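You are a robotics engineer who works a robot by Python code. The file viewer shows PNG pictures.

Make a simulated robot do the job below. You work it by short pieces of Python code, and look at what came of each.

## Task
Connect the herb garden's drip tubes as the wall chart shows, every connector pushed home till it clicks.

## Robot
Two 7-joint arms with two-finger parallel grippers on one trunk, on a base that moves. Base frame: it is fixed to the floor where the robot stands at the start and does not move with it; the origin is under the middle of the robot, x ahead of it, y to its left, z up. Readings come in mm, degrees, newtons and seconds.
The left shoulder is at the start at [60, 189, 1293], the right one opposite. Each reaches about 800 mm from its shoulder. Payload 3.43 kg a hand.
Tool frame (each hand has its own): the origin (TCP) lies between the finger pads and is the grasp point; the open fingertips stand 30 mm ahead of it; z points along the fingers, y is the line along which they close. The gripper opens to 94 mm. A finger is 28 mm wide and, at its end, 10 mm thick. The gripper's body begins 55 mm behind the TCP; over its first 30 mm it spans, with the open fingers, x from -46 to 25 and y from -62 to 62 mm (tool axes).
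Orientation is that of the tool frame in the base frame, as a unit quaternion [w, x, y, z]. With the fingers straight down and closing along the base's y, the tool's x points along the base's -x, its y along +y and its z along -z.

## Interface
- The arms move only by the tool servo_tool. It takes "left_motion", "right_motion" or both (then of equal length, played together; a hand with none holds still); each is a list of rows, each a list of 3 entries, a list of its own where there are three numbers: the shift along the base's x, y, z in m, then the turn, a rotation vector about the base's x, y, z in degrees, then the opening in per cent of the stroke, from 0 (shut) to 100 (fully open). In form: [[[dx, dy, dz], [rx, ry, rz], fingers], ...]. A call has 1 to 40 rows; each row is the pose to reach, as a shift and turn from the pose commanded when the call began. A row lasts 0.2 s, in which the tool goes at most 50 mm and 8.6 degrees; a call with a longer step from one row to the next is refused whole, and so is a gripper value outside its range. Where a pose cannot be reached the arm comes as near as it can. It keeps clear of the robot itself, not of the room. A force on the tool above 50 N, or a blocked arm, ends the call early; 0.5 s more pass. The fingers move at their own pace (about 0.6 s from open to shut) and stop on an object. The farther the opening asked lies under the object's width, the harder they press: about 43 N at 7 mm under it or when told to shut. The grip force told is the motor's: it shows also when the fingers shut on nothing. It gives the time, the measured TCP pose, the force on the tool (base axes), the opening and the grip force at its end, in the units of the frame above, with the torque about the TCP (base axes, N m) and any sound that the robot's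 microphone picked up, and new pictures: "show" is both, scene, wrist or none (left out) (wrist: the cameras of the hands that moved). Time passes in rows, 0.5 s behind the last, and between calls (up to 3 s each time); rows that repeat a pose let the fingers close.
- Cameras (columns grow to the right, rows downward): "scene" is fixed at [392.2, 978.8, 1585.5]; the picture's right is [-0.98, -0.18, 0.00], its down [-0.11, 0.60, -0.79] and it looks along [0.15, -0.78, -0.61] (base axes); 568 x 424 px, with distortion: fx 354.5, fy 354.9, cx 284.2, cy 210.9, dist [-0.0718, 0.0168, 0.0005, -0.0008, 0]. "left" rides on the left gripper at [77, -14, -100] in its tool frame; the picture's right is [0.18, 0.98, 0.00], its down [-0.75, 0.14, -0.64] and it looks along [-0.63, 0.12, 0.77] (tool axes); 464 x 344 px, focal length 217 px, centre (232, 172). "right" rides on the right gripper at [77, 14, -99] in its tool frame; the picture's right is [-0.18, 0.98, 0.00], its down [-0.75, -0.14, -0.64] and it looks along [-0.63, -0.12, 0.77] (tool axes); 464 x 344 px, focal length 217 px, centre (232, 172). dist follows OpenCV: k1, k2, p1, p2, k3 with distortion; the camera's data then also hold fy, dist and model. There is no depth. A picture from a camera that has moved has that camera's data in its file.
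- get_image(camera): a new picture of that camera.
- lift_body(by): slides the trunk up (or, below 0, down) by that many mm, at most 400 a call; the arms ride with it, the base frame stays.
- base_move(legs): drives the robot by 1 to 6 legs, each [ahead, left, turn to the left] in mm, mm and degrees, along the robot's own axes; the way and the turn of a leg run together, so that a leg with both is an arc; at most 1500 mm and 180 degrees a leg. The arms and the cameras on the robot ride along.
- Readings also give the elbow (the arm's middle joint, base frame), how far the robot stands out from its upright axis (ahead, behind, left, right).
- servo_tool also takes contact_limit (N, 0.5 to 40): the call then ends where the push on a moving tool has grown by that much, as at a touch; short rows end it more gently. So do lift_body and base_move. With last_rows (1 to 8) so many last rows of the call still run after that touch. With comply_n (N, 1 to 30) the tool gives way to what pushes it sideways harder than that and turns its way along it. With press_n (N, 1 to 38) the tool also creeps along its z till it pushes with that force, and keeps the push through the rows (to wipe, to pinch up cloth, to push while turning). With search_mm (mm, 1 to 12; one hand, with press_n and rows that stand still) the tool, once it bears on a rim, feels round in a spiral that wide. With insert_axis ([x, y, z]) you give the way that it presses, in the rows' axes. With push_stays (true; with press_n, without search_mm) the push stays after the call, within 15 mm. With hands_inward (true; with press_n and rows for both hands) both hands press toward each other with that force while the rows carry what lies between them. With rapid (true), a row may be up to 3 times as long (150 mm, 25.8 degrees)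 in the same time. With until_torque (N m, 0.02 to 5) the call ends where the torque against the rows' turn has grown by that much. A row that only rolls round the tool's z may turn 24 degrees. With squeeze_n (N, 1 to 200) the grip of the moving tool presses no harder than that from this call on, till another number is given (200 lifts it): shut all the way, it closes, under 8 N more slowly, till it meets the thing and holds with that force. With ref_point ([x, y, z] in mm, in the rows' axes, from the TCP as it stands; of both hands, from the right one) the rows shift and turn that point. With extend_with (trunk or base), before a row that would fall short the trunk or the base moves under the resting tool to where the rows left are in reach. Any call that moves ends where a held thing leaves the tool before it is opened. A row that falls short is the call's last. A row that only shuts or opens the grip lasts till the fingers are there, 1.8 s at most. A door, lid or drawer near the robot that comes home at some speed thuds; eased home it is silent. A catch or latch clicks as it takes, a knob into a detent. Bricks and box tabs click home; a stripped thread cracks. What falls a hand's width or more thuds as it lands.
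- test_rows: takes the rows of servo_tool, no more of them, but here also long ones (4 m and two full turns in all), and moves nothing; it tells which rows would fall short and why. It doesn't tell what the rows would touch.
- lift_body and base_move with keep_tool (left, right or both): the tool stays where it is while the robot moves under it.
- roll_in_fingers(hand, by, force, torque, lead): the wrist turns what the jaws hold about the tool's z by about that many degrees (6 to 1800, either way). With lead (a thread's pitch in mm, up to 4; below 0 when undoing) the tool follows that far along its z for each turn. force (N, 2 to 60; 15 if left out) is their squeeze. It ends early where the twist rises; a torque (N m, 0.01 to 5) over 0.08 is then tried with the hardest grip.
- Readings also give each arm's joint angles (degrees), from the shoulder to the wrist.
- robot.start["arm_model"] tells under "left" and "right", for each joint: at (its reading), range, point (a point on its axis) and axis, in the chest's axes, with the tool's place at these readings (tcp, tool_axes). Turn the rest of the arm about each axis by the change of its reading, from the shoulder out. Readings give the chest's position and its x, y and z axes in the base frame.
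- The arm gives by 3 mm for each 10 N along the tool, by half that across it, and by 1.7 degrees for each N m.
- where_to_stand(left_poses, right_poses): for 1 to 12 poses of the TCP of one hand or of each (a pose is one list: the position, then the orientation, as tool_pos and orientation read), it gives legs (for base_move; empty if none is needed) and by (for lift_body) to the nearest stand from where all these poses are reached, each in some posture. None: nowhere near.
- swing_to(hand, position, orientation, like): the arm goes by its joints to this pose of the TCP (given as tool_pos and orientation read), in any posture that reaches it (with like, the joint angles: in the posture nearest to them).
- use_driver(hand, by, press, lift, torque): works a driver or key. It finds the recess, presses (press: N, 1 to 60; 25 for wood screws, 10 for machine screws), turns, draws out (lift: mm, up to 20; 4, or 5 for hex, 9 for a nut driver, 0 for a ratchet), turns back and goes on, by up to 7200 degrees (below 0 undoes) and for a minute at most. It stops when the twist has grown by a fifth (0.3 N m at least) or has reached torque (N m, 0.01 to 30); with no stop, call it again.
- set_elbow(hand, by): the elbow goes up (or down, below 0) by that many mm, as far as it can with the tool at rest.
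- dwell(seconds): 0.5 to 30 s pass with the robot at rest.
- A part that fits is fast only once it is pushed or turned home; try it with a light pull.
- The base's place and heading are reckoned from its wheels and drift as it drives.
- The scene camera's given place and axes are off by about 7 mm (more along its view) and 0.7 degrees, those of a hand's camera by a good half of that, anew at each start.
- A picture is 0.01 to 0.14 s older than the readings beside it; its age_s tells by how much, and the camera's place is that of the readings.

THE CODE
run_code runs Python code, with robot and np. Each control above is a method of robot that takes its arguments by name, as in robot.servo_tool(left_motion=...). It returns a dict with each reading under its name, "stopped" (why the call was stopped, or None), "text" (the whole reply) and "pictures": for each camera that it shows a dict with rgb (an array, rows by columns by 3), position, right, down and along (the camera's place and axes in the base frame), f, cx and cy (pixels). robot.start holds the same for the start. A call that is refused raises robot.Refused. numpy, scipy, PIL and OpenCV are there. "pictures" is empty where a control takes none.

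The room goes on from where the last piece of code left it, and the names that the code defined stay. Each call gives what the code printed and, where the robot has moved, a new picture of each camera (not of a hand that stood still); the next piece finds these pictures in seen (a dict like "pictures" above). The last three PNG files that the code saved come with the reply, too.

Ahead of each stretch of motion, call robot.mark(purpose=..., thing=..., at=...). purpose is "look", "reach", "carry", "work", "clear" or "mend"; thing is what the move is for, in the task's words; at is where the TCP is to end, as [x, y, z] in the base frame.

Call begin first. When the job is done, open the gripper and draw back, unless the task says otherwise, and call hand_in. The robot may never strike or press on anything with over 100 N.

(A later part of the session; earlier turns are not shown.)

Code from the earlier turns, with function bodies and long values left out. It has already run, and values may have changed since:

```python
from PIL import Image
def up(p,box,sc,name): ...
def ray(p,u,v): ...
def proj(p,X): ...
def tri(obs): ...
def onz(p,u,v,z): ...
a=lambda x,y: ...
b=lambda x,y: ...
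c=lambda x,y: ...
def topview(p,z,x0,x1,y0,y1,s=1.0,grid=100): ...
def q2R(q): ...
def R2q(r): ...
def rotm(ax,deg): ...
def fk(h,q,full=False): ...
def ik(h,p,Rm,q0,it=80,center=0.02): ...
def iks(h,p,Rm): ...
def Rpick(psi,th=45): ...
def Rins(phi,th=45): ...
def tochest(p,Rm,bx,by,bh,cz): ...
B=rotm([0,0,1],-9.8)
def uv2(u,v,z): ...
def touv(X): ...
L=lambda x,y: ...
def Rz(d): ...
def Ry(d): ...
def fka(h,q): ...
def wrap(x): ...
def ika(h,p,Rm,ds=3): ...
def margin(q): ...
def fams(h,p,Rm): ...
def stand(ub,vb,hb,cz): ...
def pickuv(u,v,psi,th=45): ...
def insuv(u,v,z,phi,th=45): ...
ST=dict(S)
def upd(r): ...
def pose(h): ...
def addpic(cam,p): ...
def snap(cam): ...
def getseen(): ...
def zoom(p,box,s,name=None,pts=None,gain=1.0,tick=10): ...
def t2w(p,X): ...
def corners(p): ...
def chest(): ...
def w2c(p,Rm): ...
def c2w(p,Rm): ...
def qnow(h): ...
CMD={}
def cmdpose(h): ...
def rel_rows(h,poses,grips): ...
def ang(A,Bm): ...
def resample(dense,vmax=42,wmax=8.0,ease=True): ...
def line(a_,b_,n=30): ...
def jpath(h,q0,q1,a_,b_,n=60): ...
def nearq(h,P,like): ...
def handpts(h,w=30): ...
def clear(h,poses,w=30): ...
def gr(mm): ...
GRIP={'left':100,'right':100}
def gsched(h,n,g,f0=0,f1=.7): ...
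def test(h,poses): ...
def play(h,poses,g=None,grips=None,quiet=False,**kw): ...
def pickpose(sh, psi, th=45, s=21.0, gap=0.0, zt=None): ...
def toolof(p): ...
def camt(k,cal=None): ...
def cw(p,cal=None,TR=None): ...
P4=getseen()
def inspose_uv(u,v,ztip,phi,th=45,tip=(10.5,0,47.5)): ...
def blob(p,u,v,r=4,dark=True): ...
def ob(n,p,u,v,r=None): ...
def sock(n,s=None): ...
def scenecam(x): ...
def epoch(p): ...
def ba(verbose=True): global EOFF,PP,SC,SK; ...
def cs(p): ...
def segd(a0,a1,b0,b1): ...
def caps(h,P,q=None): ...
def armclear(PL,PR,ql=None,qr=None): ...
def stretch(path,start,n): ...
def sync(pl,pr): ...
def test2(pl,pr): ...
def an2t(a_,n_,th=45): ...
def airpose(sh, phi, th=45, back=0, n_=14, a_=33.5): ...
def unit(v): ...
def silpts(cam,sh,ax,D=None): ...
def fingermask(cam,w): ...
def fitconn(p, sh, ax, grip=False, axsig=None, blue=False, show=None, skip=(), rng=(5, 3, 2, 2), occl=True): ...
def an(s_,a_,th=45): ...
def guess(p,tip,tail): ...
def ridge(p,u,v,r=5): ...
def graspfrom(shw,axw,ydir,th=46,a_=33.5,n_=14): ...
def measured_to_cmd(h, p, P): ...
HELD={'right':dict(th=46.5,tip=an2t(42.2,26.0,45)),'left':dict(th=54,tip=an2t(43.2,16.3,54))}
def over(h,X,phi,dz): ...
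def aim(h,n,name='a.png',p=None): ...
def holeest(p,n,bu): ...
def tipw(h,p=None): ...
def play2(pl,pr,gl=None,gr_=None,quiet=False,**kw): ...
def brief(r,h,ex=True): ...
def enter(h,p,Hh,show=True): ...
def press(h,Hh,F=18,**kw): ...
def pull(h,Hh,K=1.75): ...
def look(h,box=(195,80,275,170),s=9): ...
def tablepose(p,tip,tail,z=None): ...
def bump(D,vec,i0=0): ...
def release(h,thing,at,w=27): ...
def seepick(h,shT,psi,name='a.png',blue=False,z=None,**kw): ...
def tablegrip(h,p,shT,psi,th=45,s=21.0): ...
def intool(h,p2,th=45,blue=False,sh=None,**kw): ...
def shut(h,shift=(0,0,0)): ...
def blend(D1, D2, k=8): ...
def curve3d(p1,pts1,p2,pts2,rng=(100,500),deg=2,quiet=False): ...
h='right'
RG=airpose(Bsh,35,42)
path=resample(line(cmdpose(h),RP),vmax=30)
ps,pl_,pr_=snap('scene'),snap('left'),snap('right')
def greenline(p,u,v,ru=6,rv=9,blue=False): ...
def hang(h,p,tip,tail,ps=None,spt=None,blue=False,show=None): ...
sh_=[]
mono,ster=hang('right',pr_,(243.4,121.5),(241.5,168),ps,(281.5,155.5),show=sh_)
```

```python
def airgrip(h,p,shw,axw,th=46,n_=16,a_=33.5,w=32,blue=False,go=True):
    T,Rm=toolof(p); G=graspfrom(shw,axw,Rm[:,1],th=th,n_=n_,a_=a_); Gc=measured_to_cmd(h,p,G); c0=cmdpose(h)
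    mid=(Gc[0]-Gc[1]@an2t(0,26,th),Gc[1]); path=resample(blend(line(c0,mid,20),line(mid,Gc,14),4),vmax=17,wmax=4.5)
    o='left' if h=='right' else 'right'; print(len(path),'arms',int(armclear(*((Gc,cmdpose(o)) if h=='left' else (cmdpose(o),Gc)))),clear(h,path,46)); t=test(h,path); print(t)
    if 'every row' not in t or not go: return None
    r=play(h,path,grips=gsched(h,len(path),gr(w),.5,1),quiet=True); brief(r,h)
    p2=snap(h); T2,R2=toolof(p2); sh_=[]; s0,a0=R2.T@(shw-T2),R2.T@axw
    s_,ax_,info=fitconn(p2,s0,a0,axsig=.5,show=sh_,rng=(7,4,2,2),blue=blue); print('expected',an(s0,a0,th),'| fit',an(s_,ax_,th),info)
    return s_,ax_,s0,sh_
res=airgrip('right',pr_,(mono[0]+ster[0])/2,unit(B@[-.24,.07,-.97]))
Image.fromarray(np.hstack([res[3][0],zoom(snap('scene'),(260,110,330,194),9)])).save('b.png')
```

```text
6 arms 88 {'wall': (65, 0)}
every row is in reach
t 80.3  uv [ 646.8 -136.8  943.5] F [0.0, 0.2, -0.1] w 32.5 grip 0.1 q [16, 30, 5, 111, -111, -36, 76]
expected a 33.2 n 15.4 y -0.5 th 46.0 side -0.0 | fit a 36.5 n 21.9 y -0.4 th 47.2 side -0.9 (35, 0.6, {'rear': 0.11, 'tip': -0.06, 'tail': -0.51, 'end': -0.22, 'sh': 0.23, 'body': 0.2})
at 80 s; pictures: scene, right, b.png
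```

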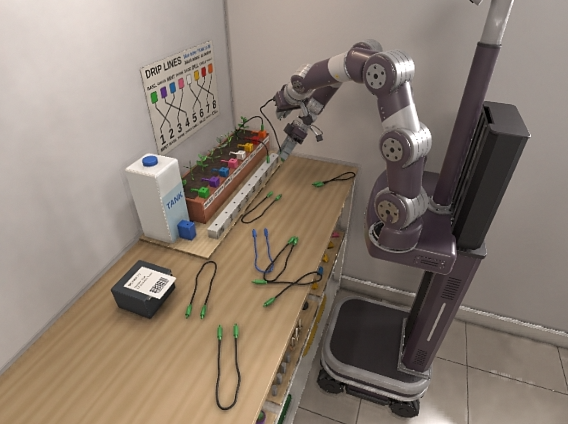

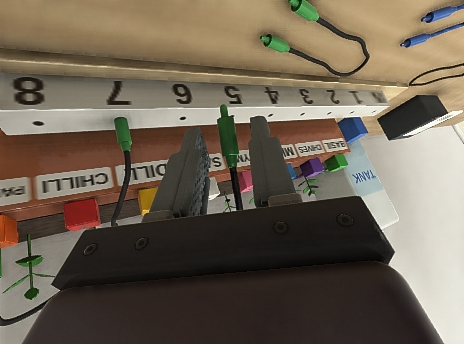

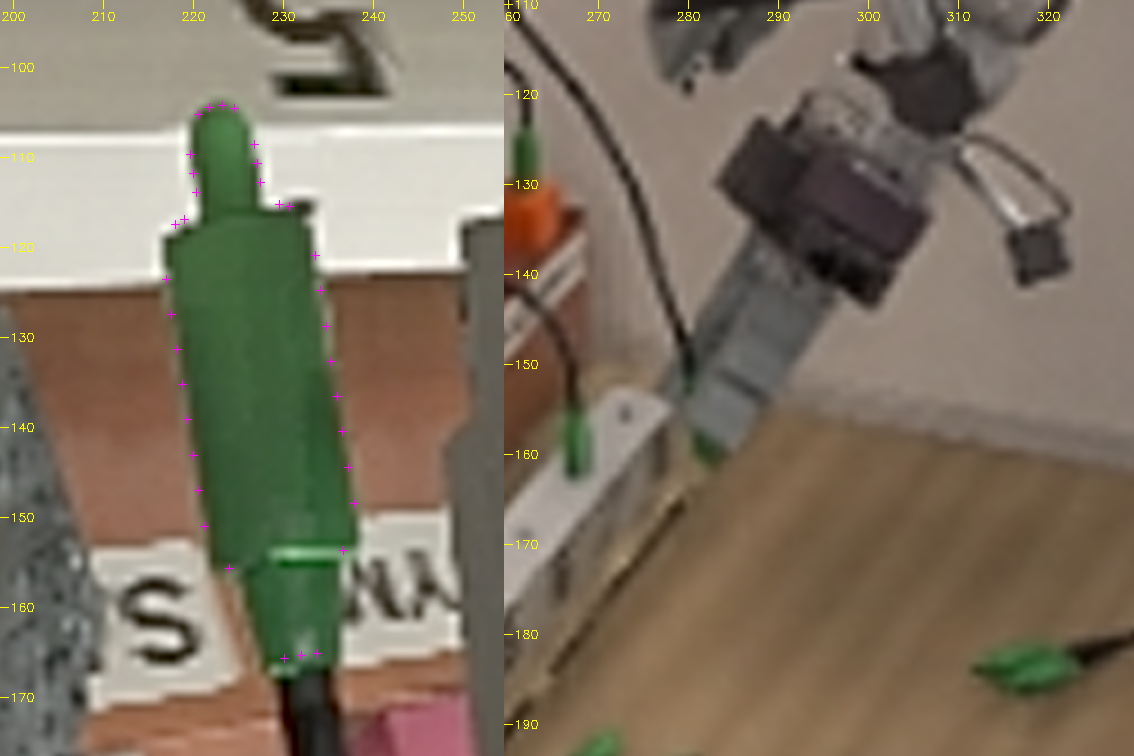

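```python
h='right'
def airshut(h,s_,th=46,n_=16.5,a_=33.5,blue=False,ax=None):
    sft=s_-an2t(a_,n_,th); c0=cmdpose(h); tgt=(c0[0]+c0[1]@sft,c0[1])
    r=play(h,[tgt]*4,grips=[GRIP[h]*.85,0,0,0],quiet=True); brief(r,h)
    return inhand(h,an2t(a_,n_,th),an2t(1,0,th) if ax is None else ax,th,blue)
def inhand(h,s0,a0,th,blue=False,p=None):
    p=snap(h) if p is None else p; sh_=[]; s_,ax_,info=fitconn(p,s0,a0,axsig=.5,show=sh_,rng=(5,3,2,2),blue=blue,skip=('tail',)); print('in hand',an(s_,ax_,th),info)
    return s_,ax_,sh_
sB,aB,sh_=airshut(h,res[0])
Image.fromarray(np.hstack([sh_[0],zoom(snap('scene'),(260,110,330,194),9)])).save('a.png')
```

```text
t 81.4  uv [ 650.7 -134.7  939.7] F [0.5, -0.4, -0.4] w 10.1 grip 42.9 q [15, 31, 5, 110, -110, -36, 76]
in hand a 34.1 n 17.8 y -0.1 th 46.0 side -0.6 (14, 0.46, {'end': 0.01, 'sh': -0.21, 'tip': -0.04})
at 81 s; pictures: scene, right, a.png
```

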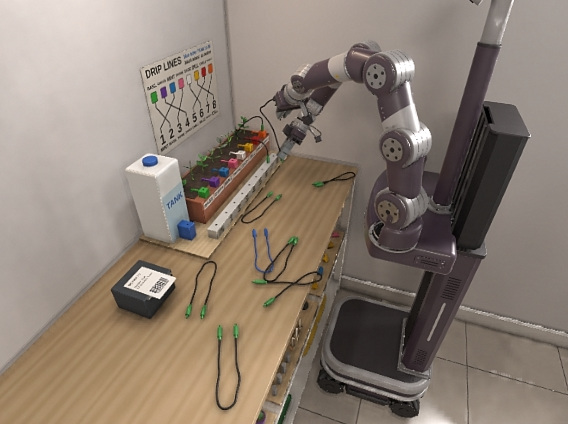

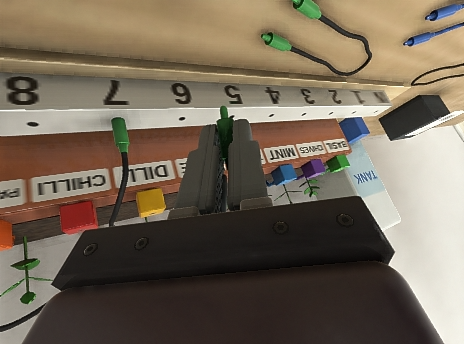

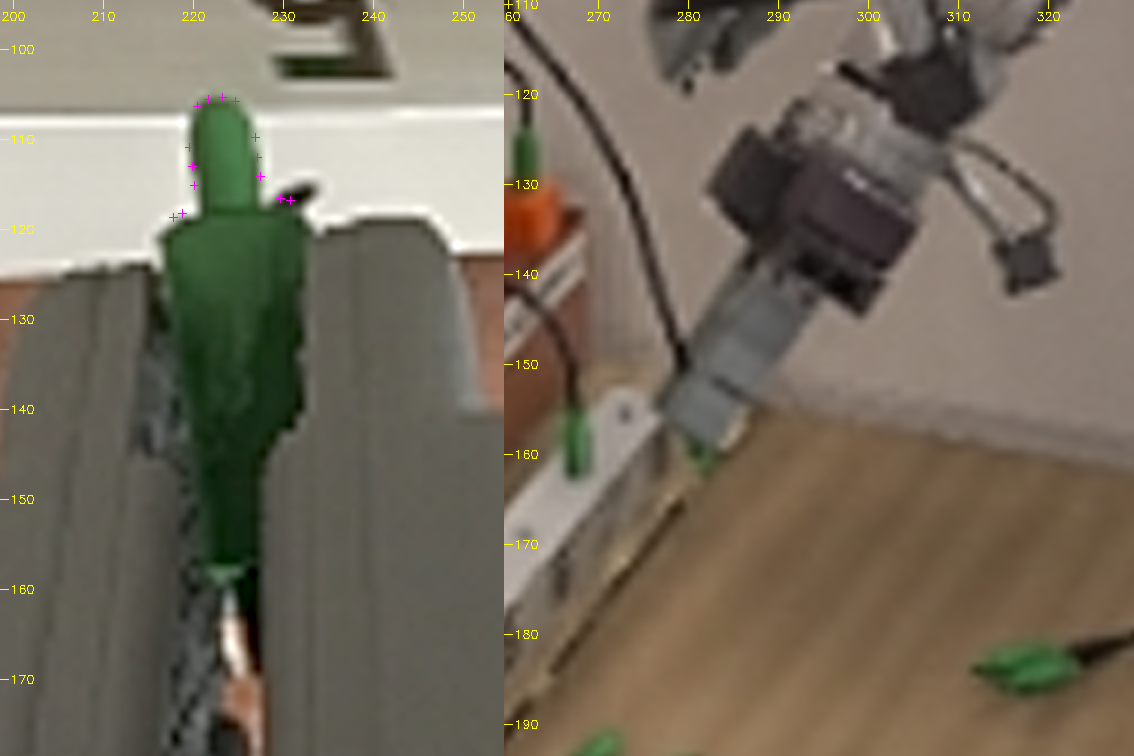

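```python
HELD['right']=dict(th=47,tip=sB+9.9*aB)
LO_=over('left',sock('white'),-22,20); RW=over('right',uv2(685,-195,900),22,0)
print(fams('left',*w2c(*LO_)),fams('right',*w2c(*RW)),armclear(LO_,RW),armclear(over('left',sock('white'),-22,-10),RW))
DL=bump(line(cmdpose('left'),LO_),[0,0,15])
pl,pr=sync(resample(DL,vmax=28),resample(line(cmdpose('right'),RW),vmax=20)); test2(pl,pr)
```

```text
[([-31, 51, 7, 56, -19, 21, 24], 33), ([-31, 51, 7, 56, 161, -21, -156], 2)] [([21, 9, 46, 90, 95, 30, -129], 24), ([21, 23, 20, 108, -75, -31, 40], 38)] 75.60227099018309 69.17820705646349
arms [84, 78, 71, 75] L {'planter': (57, 9), 'drip': (31, 9)} R {'wall': (62, 9)}
every row is in reach
at 81 s; pictures: scene
```

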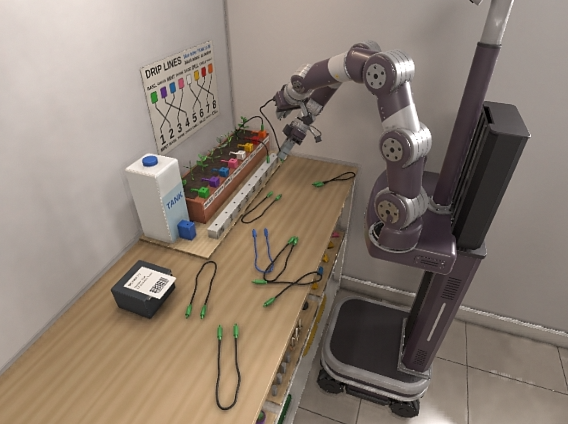

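```python
robot.mark(purpose='carry',thing='second black tube to SAGE dripper',at=[float(x) for x in over('left',sock('white'),-22,-9)[0]])
r=play2(pl,pr)
def aim(h,n,name='a.png',p=None,rad=5):
    p=snap(h) if p is None else p; c_=cs(p); X=sock(n); uv=proj(c_,X); tw=c_['T']+c_['R']@HELD[h]['tip']
    bu=blob(p,*uv,rad); bu=blob(p,*bu,rad); Xo=onz(c_,*bu,X[2]); Hh=holeest(p,n,bu)
    print(n,'pred',uv,'seen',np.round(bu,1),'seen-model',touv(Xo-X),'tip-hole',touv(tw-Hh))
    ims=[zoom(p,(185,45,285,170),7,pts=[uv,bu,proj(c_,tw)],gain=1.3)]
    o='left' if h=='right' else 'right'; po=snap(o); co=cs(po); m=proj(co,tw)
    if (tw-co['position'])@co['along']>30 and 0<m[0]<464 and 0<m[1]<300: ims.append(zoom(po,(m[0]-50,m[1]-50,m[0]+50,m[1]+75),7,pts=[m,proj(co,X),proj(co,tw+[0,0,43.7])],gain=1.3))
    Image.fromarray(np.hstack(ims)).save(name); return p,Hh,bu
p,Hh,bu=aim('left','white')
```

```text
left t 83.9  uv [790.9 -83.2 989.5] F [-0.3, 0.9, -0.8] w 10.3 grip 42.9 q [-31, 53, 3, 59, -18, 21, 23]
    err [-0.3  0.4 -0.6] 0.61
right t 83.9  uv [ 668.1 -202.1  946.8] F [-0.8, 0.6, -0.3] w 10.1 grip 42.8 q [21, 24, 16, 110, -75, -31, 40]
    err [ 0.3 -0.4  3.1] 0.25
white pred [236.9  85.4] seen [237.9  86.5] seen-model [1.6 0.4 0. ] tip-hole [-1.6 -1.3 19.8]
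at 84 s; pictures: scene, right, left, a.png
```

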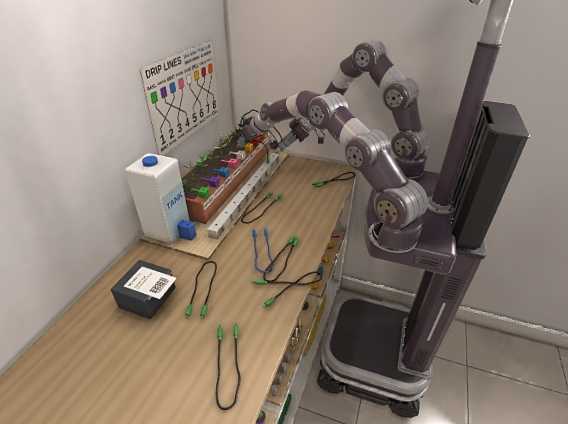

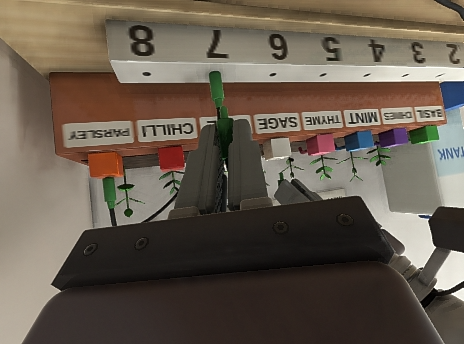

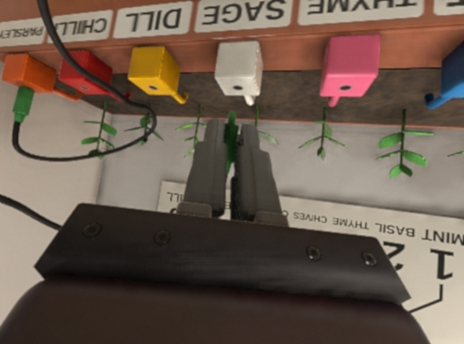

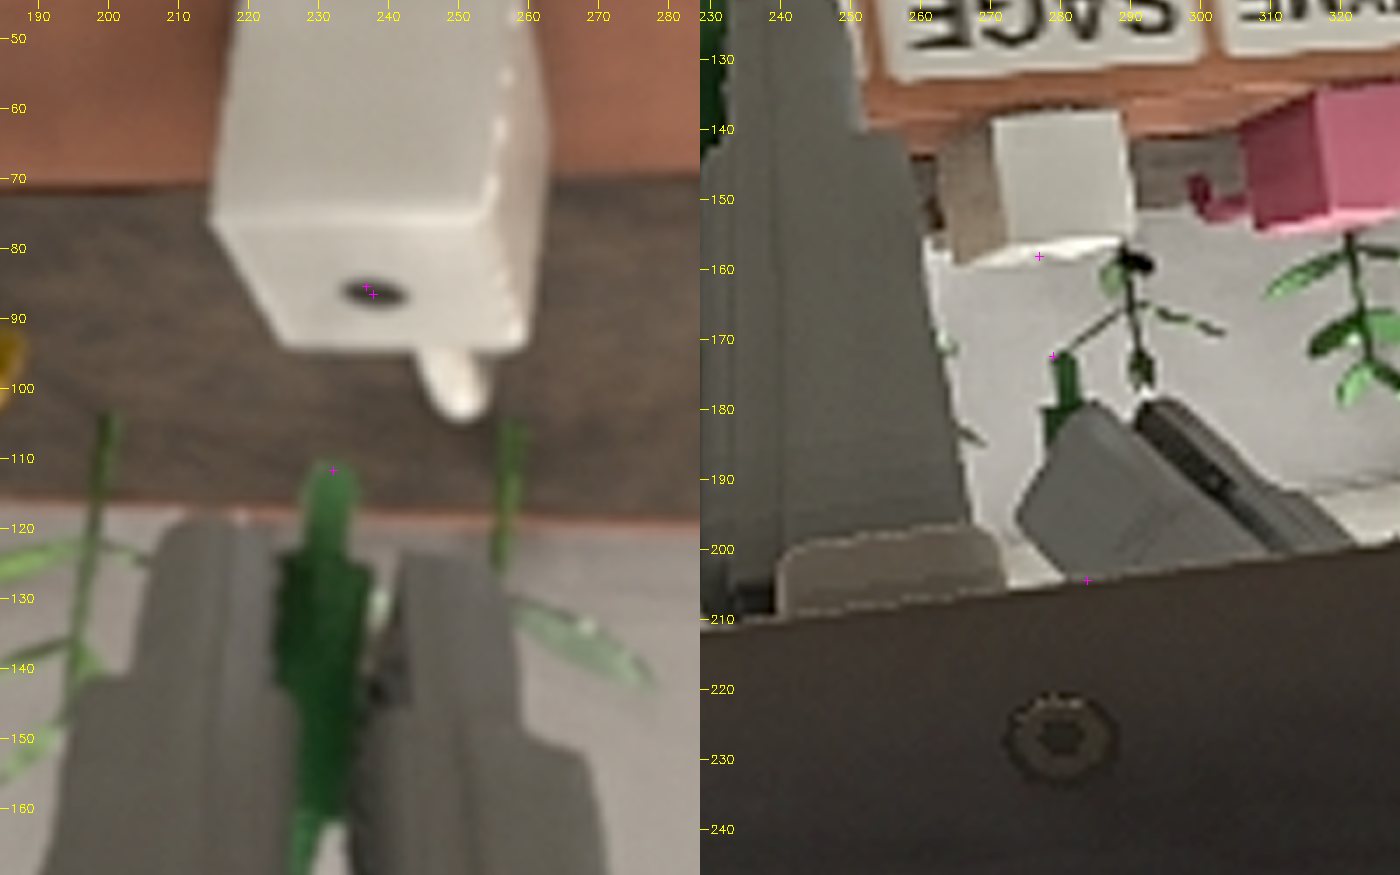

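```python
h='left'; HELD[h]['tip']=an2t(42.3,23.9,45)+[0,-.3,0]; ob('white',p,*bu)
def pull(h,Hh,K=1.6):
    CMD[h]=None; c0=cmdpose(h); F=np.array(ST[h+'_ft_force']); up_=(F[2]+3.8)/K
    r=play(h,[(c0[0]+[0,0,up_*f],c0[1]) for f in (.45,.8,1,1)],quiet=True); CMD[h]=None; brief(r,h)
    dep=Hh[2]-tipw(h)[2]; print('after pull depth %.1f'%dep); return dep,r
def plug(h,p,Hh,thing,name='b.png'):
    dep,r=enter(h,p,Hh); ims=[look(h)]; ok=False
    if dep>2.5:
        robot.mark(purpose='work',thing='press connector home in '+thing,at=[float(x) for x in cmdpose(h)[0]+[0,0,dep-10]])
        sn='snap' in r['text']; dep,r=press(h,Hh); sn=sn or 'snap' in r['text']
        if sn: d2,r=pull(h,Hh); ok=d2>dep-1.5
        ims.append(look(h))
    Image.fromarray(np.hstack(ims)).save(name); print('seated' if ok else 'NOT SEATED'); return ok
ok=plug(h,p,Hh,'SAGE dripper')
```

```text
offset before entry [-1.8  0.2  2.6]
t 87.4 STOP uv [793.9 -83.9 966. ] F [0.1, 0.3, 0.3] w 10.3 grip 43.5 q [-31, 55, 4, 59, -20, 18, 26]
depth 4.2 False
t 88.7  uv [793.4 -82.3 959.4] F [-1.3, 3.0, 12.7] w 9.9 grip 42.8 q [-31, 55, 6, 59, -23, 16, 28]
    heard: snap
depth 10.4 xy [0.1 0.9]
t 89.6  uv [793.8 -83.1 960.7] F [0.1, 1.4, -2.9] w 9.9 grip 43.0 q [-31, 55, 5, 59, -21, 18, 26]
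after pull depth 9.7
seated
at 90 s; pictures: scene, left, b.png
```

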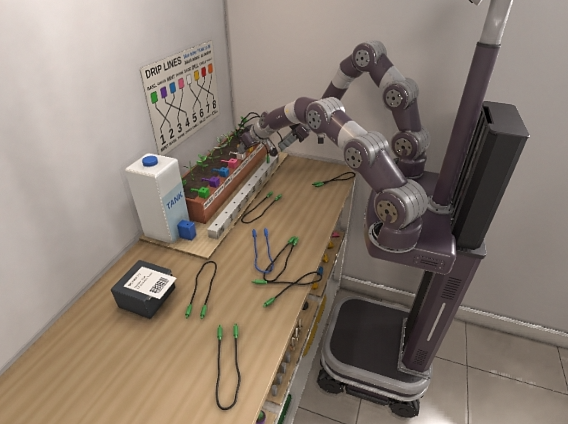

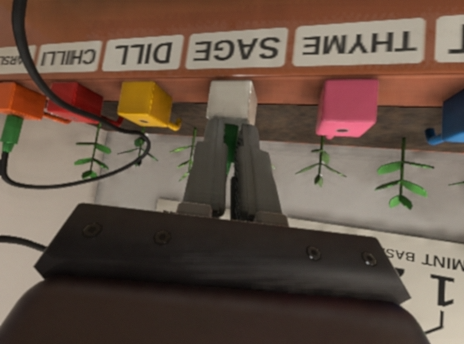

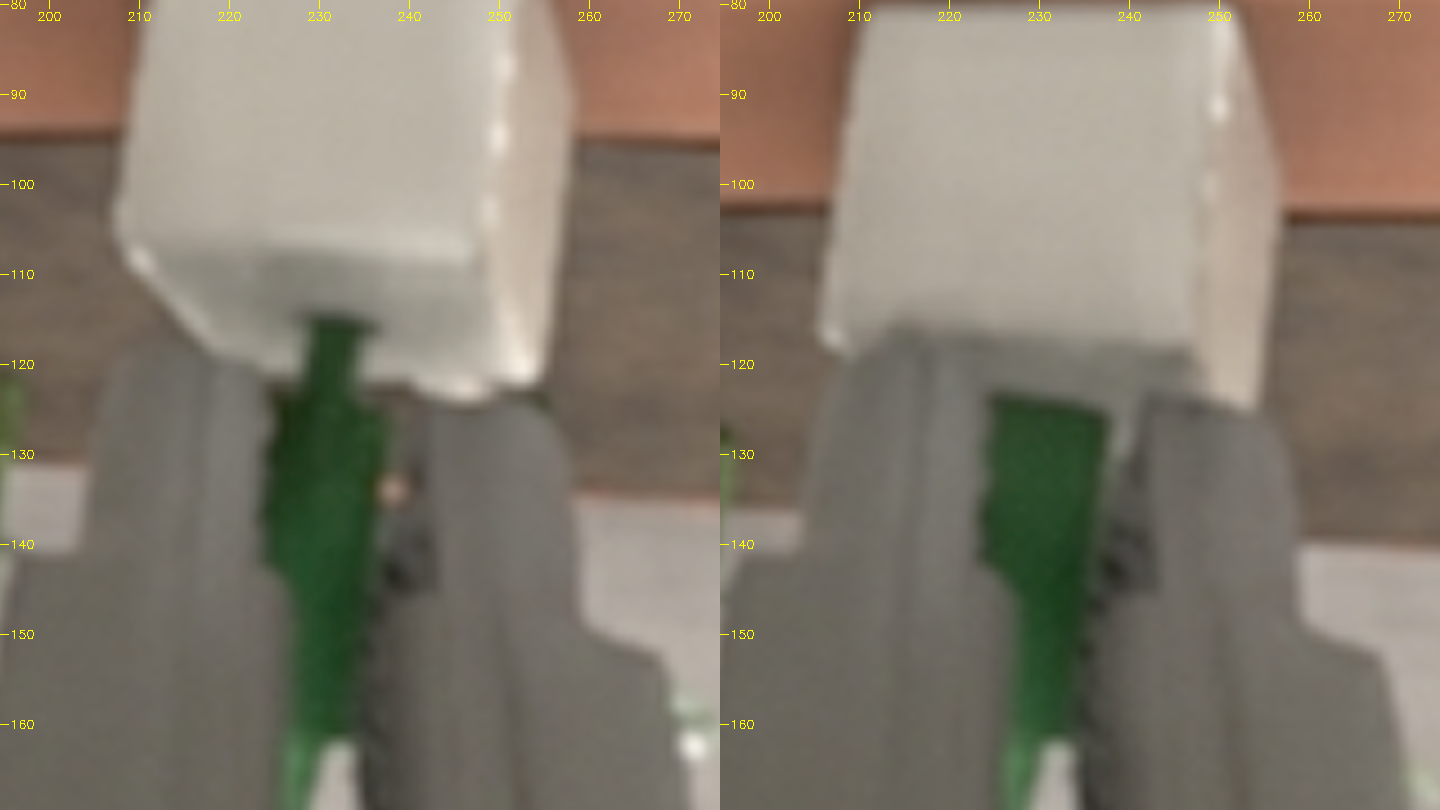

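```python
shT,psi,ln=tablepose(P4['right'],(70,173),(36.5,171)); print(touv(shT),psi+9.8,ln)
zoom(P4['right'],(20,120,90,190),10,'a.png')
for th in (45,48,51):
    pk=pickpose(shT,psi,th=th,s=22); print(th,fams('left',*w2c(*pk)),fams('left',*w2c(pk[0]+[0,0,40],pk[1])))
```

```text
[626.1 -30.  806.1] -104.27950137660828 44.845270149076775
45 [([-13, 49, 33, 58, -124, -59, -130], 40)] [([-13, 50, 16, 73, -124, -59, -130], 40)]
48 [([-14, 55, 15, 72, 56, 54, 49], 0), ([-14, 55, 15, 72, -124, -54, -131], 39)] [([-14, 52, 10, 77, -126, -56, -128], 36)]
51 [([-15, 56, 11, 75, 53, 52, 51], 3), ([-15, 56, 11, 75, -127, -52, -129], 36)] [([-15, 54, 3, 82, 51, 54, 54], 1), ([-15, 45, 24, 67, -130, -56, -123], 33)]
at 90 s; pictures: a.png
```

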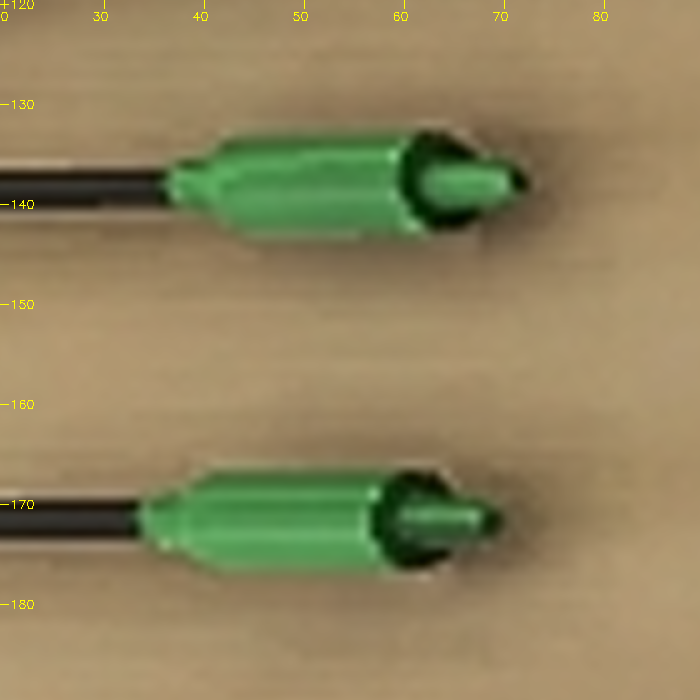

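```python
shT,psi,ln=tablepose(P4['right'],(69.6,171.3),(33.7,171)); print(touv(shT),psi+9.8,ln)
def smin(th): return 28*np.sin(np.radians(th))+1.2
TH=50; pk=pickpose(shT,psi+5,th=TH,s=smin(TH)); hov=(pk[0]+[0,0,32],pk[1]); print(fams('left',*w2c(*hov)),fams('left',*w2c(*pk)))
def leave(h,to,like,back=55,lift=0,vmax=42):
    c0=cmdpose(h); RB=(c0[0]-c0[1][:,2]*back+[0,0,4],c0[1]); qb=nearq(h,RB,qnow(h)); q1=nearq(h,to,np.array(like)); print(qb,q1)
    D=blend(line(c0,RB,10),bump(jpath(h,qb,q1,RB,to),[0,0,lift]),3); return resample(D,vmax=vmax)
def delay(path,h,n,k):
    # k rows of waiting, then the path stretched to n rows in all
    return [cmdpose(h)]*k+stretch(path,cmdpose(h),n-k)
pl=leave('left',hov,[-15,54,5,80,53,51,50],lift=15)
RO=over('right',sock('p6'),15,20); print(fams('right',*w2c(*RO)),armclear(hov,RO),armclear(hov,over('right',sock('p6'),15,-10)))
pr=delay(resample(line(cmdpose('right'),RO),vmax=12),'right',len(pl),len(pl)-10); test2(pl,pr)
for p_,R_ in pl[::2]: print(touv(p_))
print(test('left',pl+[pk]))
```

```text
[628.  -28.1 806.1] -101.74585747576054 47.95574291442476
[([-14, 45, 19, 78, 58, 49, 54], 6), ([-14, 45, 19, 78, -122, -49, -126], 41)] [([-14, 49, 20, 76, 60, 47, 50], 7), ([-14, 49, 20, 76, -120, -47, -130], 42)]
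[-31.7  40.7  11.1  68.1 -24.4  16.9  30.1] [-14.4  53.2   2.3  88.5  59.3  47.9  51.5]
[([6, 15, 50, 81, 124, 18, -139], 32), ([6, 27, 25, 98, -44, -22, 27], 45)] 38.12964456433761 49.76162704972336
arms [65, 77, 87, 83, 60, 44, 38] L {'table': (31, 16), 'manifold': (29, 10), 'planter': (42, 0), 'drip': (16, 0), 'board': (43, 14)} R {'wall': (62, 0), 'manifold': (32, 18), 'planter': (37, 18), 'drip': (43, 18)}
every row is in reach
[781.4 -78.1 975.6]
[751.9 -53.2 986.6]
[738.  -30.6 959.7]
[720.1 -12.9 935.7]
[699.9  -0.4 914.8]
[679.5   6.9 897.3]
[660.7   9.6 883.4]
[645.5   8.7 873.2]
[635.4   5.6 866.8]
[631.7   2.9 864.3]
every row is in reach
at 90 s; pictures: scene
```

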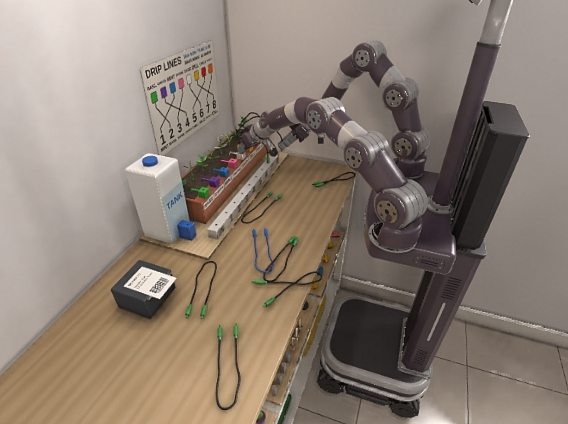

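```python
pl=leave('left',hov,[-15,54,5,80,53,51,50],lift=32); RO=over('right',sock('p6'),18,20)
pr=delay(resample(line(cmdpose('right'),RO),vmax=12),'right',len(pl),len(pl)-10); test2(pl,pr)
release('left','SAGE connector',pl[2][0])
robot.mark(purpose='carry',thing='second black tube to port 6',at=[float(x) for x in over('right',sock('p6'),18,-9)[0]])
r=play2(pl,pr); CMD['left']=None
p,Hh,bu=aim('right','p6')
```

```text
[-31.7  40.7  11.1  68.1 -24.4  16.9  30.1] [-14.4  53.2   2.3  88.5  59.3  47.9  51.5]
arms [65, 79, 88, 84, 64, 49, 41] L {'table': (32, 18), 'manifold': (34, 18), 'planter': (42, 0), 'drip': (16, 0), 'board': (49, 16)} R {'wall': (62, 0), 'manifold': (32, 18), 'planter': (36, 18), 'drip': (42, 18)}
every row is in reach
left t 95.1  uv [631.1   3.1 865.7] F [0.6, 0.3, 0.3] w 27.2 grip 0.0 q [-14, 46, 16, 80, 57, 49, 54]
    err [-0.5  0.3  1.4] 0.62
right t 95.1  uv [ 721.5 -130.4  913. ] F [0.3, -0.2, -0.8] w 10.1 grip 43.4 q [7, 30, 22, 100, -51, -24, 31]
    err [-1.1 -1.5  0.1] 0.12
p6 pred [220.1  78. ] seen [220.5  77.5] seen-model [-0.7  0.2  0. ] tip-hole [-0.6 -1.4 20.1]
at 95 s; pictures: scene, right, left, a.png
```

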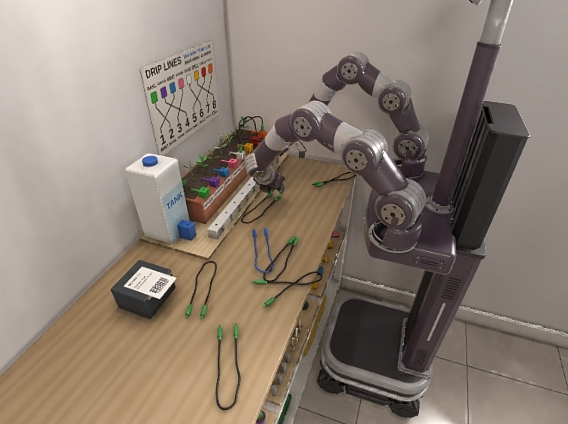

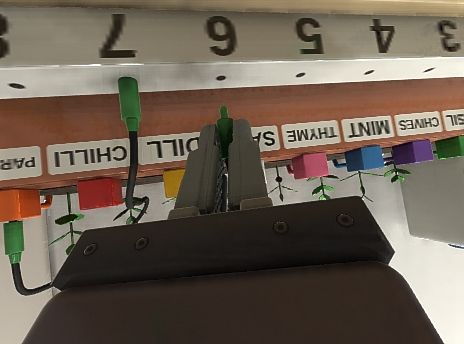

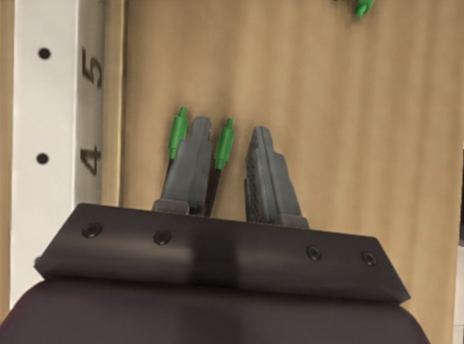

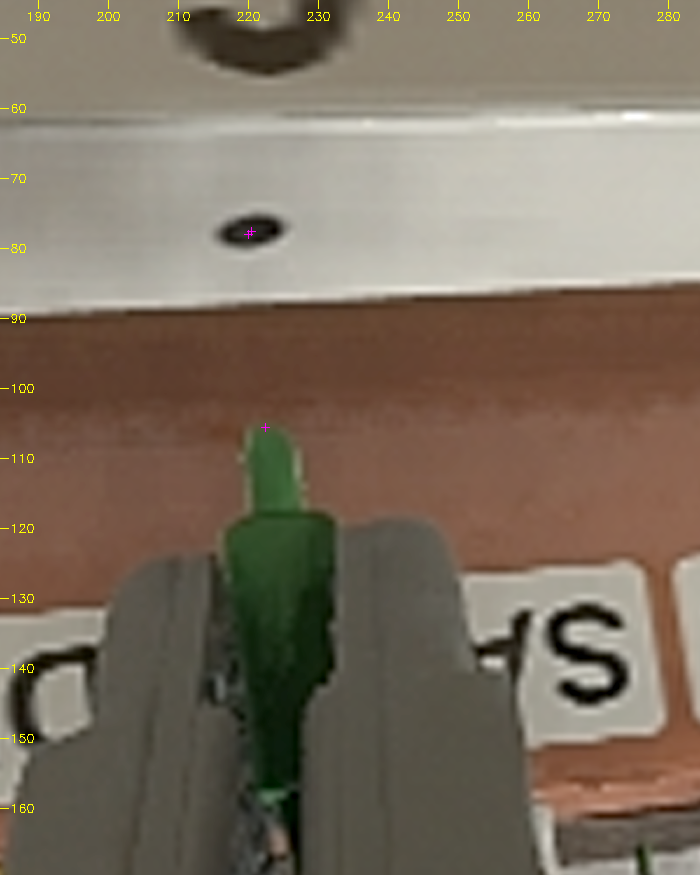

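```python
h='right'; ob('p6',p,*bu); HELD[h]['tip']=HELD[h]['tip']+[0,.3,0]
pL=snap('left'); ob('p5',pL,44,53,5); ob('p4',pL,42.5,158,5)
ok=plug(h,p,Hh,'port 6')
```

```text
offset before entry [-0.1  0.3  2.3]
t 98.2 STOP uv [ 720.6 -127.7  889.2] F [0.6, 0.7, 0.3] w 10.1 grip 42.8 q [7, 32, 25, 98, -46, -25, 26]
depth 3.7 False
t 99.4  uv [ 720.3 -127.9  888.9] F [-4.6, -1.0, 17.8] w 10.1 grip 42.8 q [7, 32, 25, 97, -45, -26, 25]
depth 3.8 xy [-1.4  0.8]
NOT SEATED
at 99 s; pictures: scene, right, b.png
```

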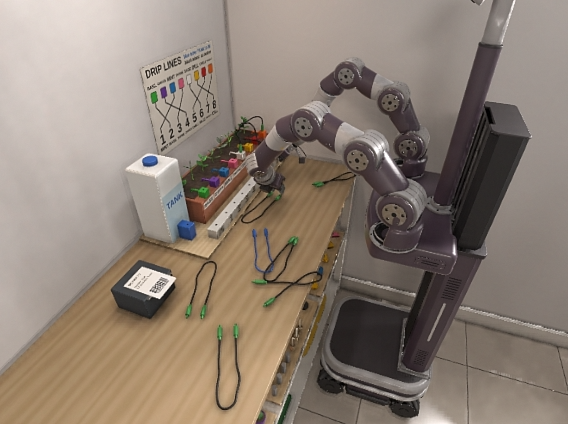

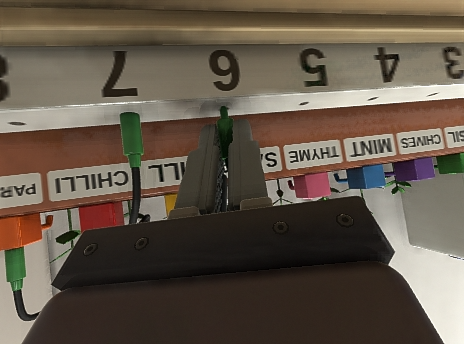

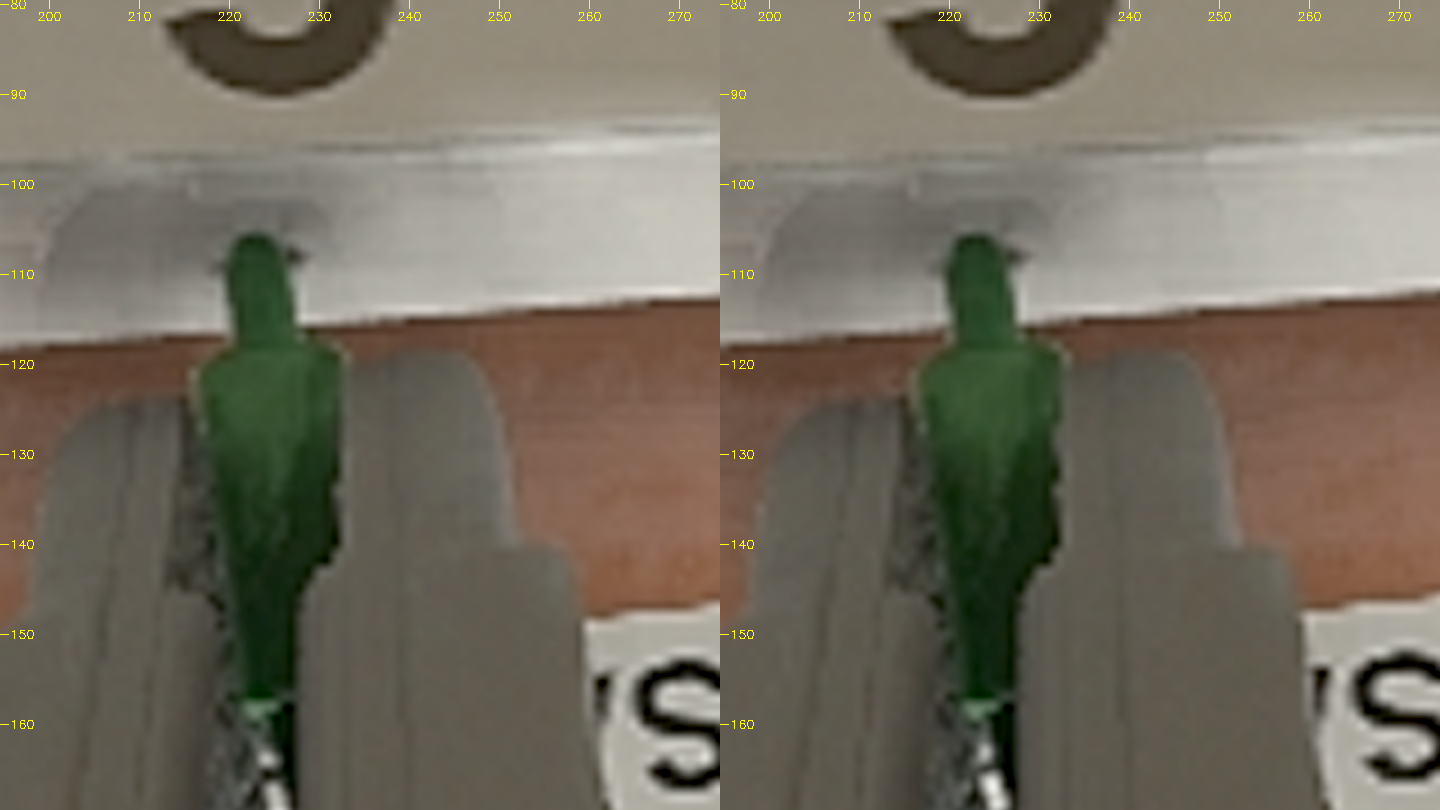

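```python
p=snap(h); c_=cs(p)
for n in ('p5','p6','p8'): print(n,proj(c_,sock(n)))
print('p5',blob(p,304,103,7),'p8',blob(p,17,124,9))
Xt=onz(c_,222.7,105.6,sock('p6')[2]); Xh=onz(c_,223,108.3,sock('p6')[2]); print(touv(Xt),touv(Xh),touv(sock('p6')),an(c_['R'].T@(Xt-c_['T']),[0,0,1],47),an(HELD[h]['tip'],[0,0,1],47),touv(c_['position']))
print(ST['right_moment'])
zoom(p,(205,95,245,165),16,'a.png',gain=1.6,tick=5); zoom(snap('scene'),(235,120,305,200),10,'c.png')
```

```text
p5 [303.  104.6]
p6 [221.7 110. ]
p8 [ 12.5 124. ]
p5 (304.27251616401537, 106.28061437993246) p8 (17.446460746460744, 128.11281853281852)
[ 731.8 -123.6  849.2] [ 736.9 -122.7  849.2] [ 740.  -123.1  849.2] a 41.1 n 11.7 y 0.8 th 0.0 side 0.0 a 43.7 n 18.6 y 0.1 th 0.0 side 0.0 [ 595.  -149.9  900. ]
[0.0, -0.09, -0.02]
at 99 s; pictures: a.png, c.png
```

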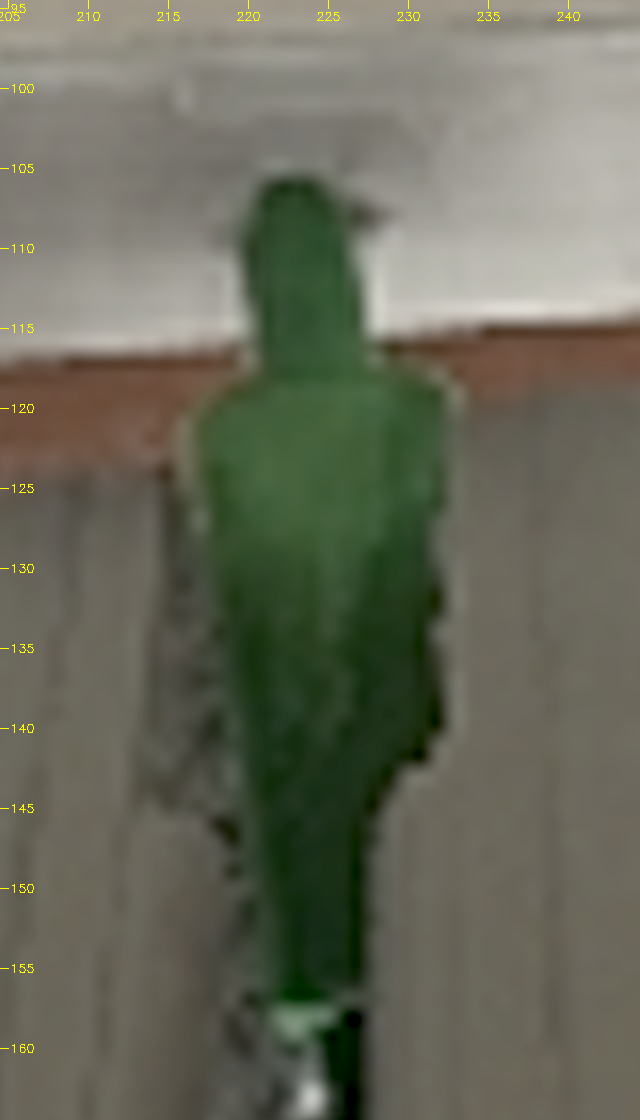

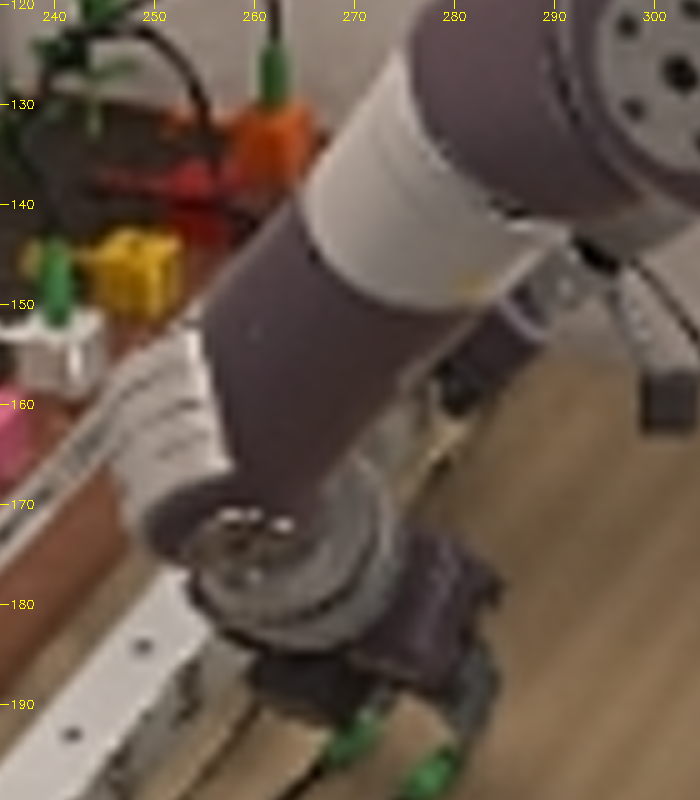

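```python
robot.mark(purpose='mend',thing='connector missed port 6',at=[float(x) for x in pose(h)[0]+B@[4.7,1,-7]])
CMD[h]=None; c0=cmdpose(h); tp=c0[0]+c0[1]@an2t(41.8,14.3,47)
dR=rotm(c0[1][:,1],-3); up_=17.8/1.7+2.5; sft=B@np.array([4.4,.9,0])
R1=dR@c0[1]; p1=tp+dR@(c0[0]-tp)
print(np.round(R1@an2t(1,0,50),2))
r=play(h,[(c0[0]+[0,0,up_*.55],c0[1]),(c0[0]+[0,0,up_],c0[1]),(p1+[0,0,up_]+sft*.6,R1),(p1+[0,0,up_]+sft,R1)]); CMD[h]=None
HELD[h]=dict(th=50,tip=an2t(41.8,14.3,47)+[0,.5,0])
p=snap(h); c_=cs(p); print(touv(tipw(h,p)-sock('p6')),proj(c_,sock('p6')),proj(c_,tipw(h,p))); zoom(p,(205,90,245,130),16,'a.png',gain=1.4,tick=5)
```

```text
[ 0. -0. -1.]
t 100.6  uv [ 724.9 -128.3  892.9] F [-0.2, 0.1, -0.5] w 10.1 grip 43.1 q [7, 31, 27, 97, -42, -29, 21]
    err [ 2.1 -1.  -8.1] 0.34
[0.  0.6 2.8] [221.3 101.9] [222.8 106. ]
at 101 s; pictures: scene, right, a.png
```

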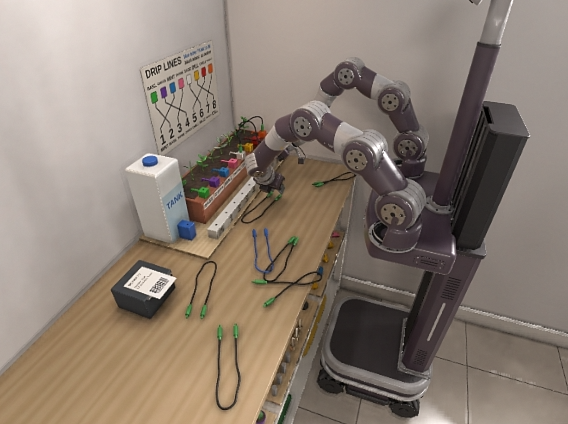

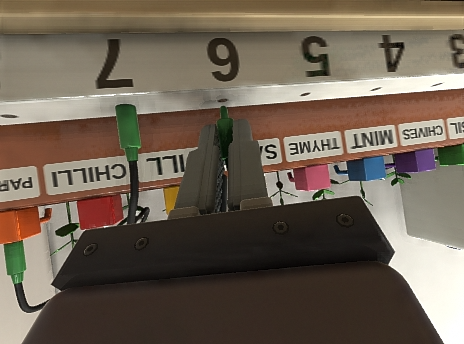

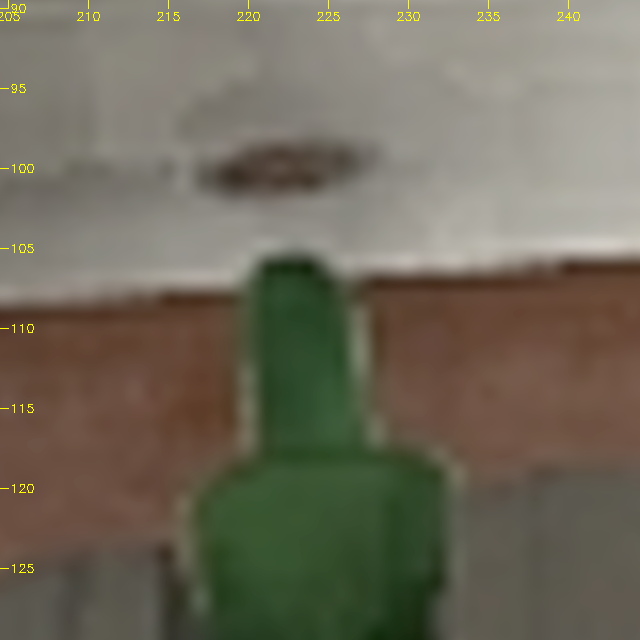

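```python
Hh=sock('p6'); c0=cmdpose(h)
path=resample(line(c0,(c0[0]+[0,0,-15],c0[1])),vmax=1.4,ease=False)
r=play(h,path,contact_limit=4,quiet=True); brief(r,h,False); dep=Hh[2]-tipw(h)[2]; print('depth',dep); ims=[look(h)]
if dep>2.8:
    robot.mark(purpose='work',thing='press connector home in port 6',at=[float(x) for x in cmdpose(h)[0]+[0,0,dep-10]])
    dep,r=press(h,Hh)
    if 'snap' in r['text']: pull(h,Hh)
    ims.append(look(h))
Image.fromarray(np.hstack(ims)).save('b.png')
```

```text
t 102.6 STOP uv [ 723.5 -128.   889.2] F [-1.4, -0.2, -0.1] w 10.1 grip 43.1 q [7, 31, 27, 97, -41, -29, 21]
depth 1.0006782740473454
at 103 s; pictures: scene, right, b.png
```

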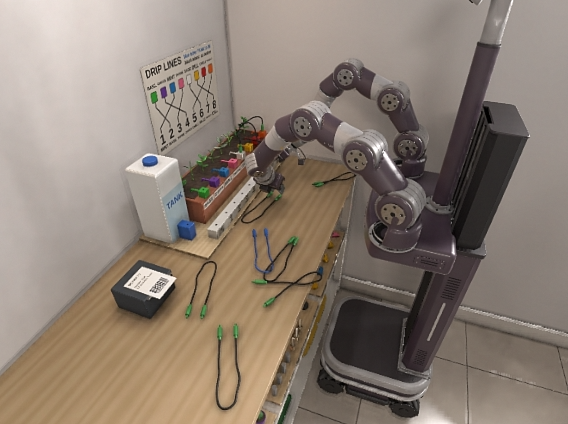

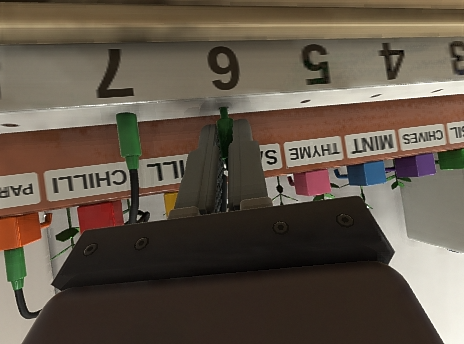

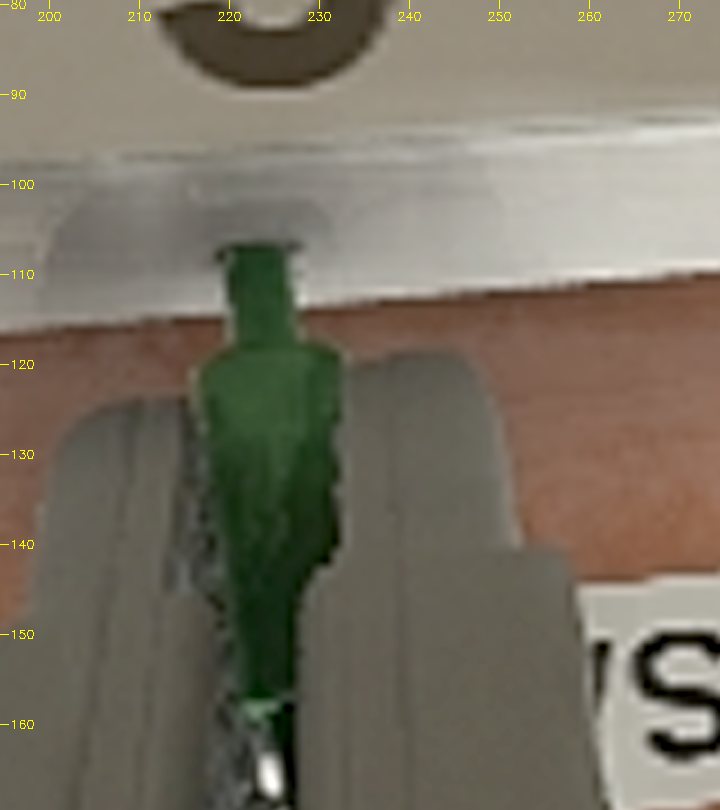

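```python
robot.mark(purpose='work',thing='press connector home in port 6',at=[float(x) for x in cmdpose(h)[0]+[0,0,-9]])
dep,r=press(h,Hh,F=18,search_mm=3); ims=[look(h)]
if 'snap' in r['text']: pull(h,Hh); ims.append(look(h))
Image.fromarray(np.hstack(ims)).save('b.png')
```

```text
t 106.0 STOP uv [ 721.7 -128.8  878.4] F [-2.6, 0.5, 2.8] w 10.1 grip 43.6 q [8, 33, 29, 96, -40, -34, 18]
    the right tool went since the first touch: [-1.2, -0.7, -6.6] / heard: snap / stopped in row 3 (right hand): it sank and bears again, or is held from two sides; the commanded pose is now the measured one
depth 10.9 xy [-1.1  0.9]
t 106.9  uv [ 721.9 -128.7  878.6] F [-2.8, 0.2, -7.7] w 10.1 grip 43.1 q [8, 32, 29, 96, -40, -34, 18]
after pull depth 10.9
at 107 s; pictures: scene, right, b.png
```

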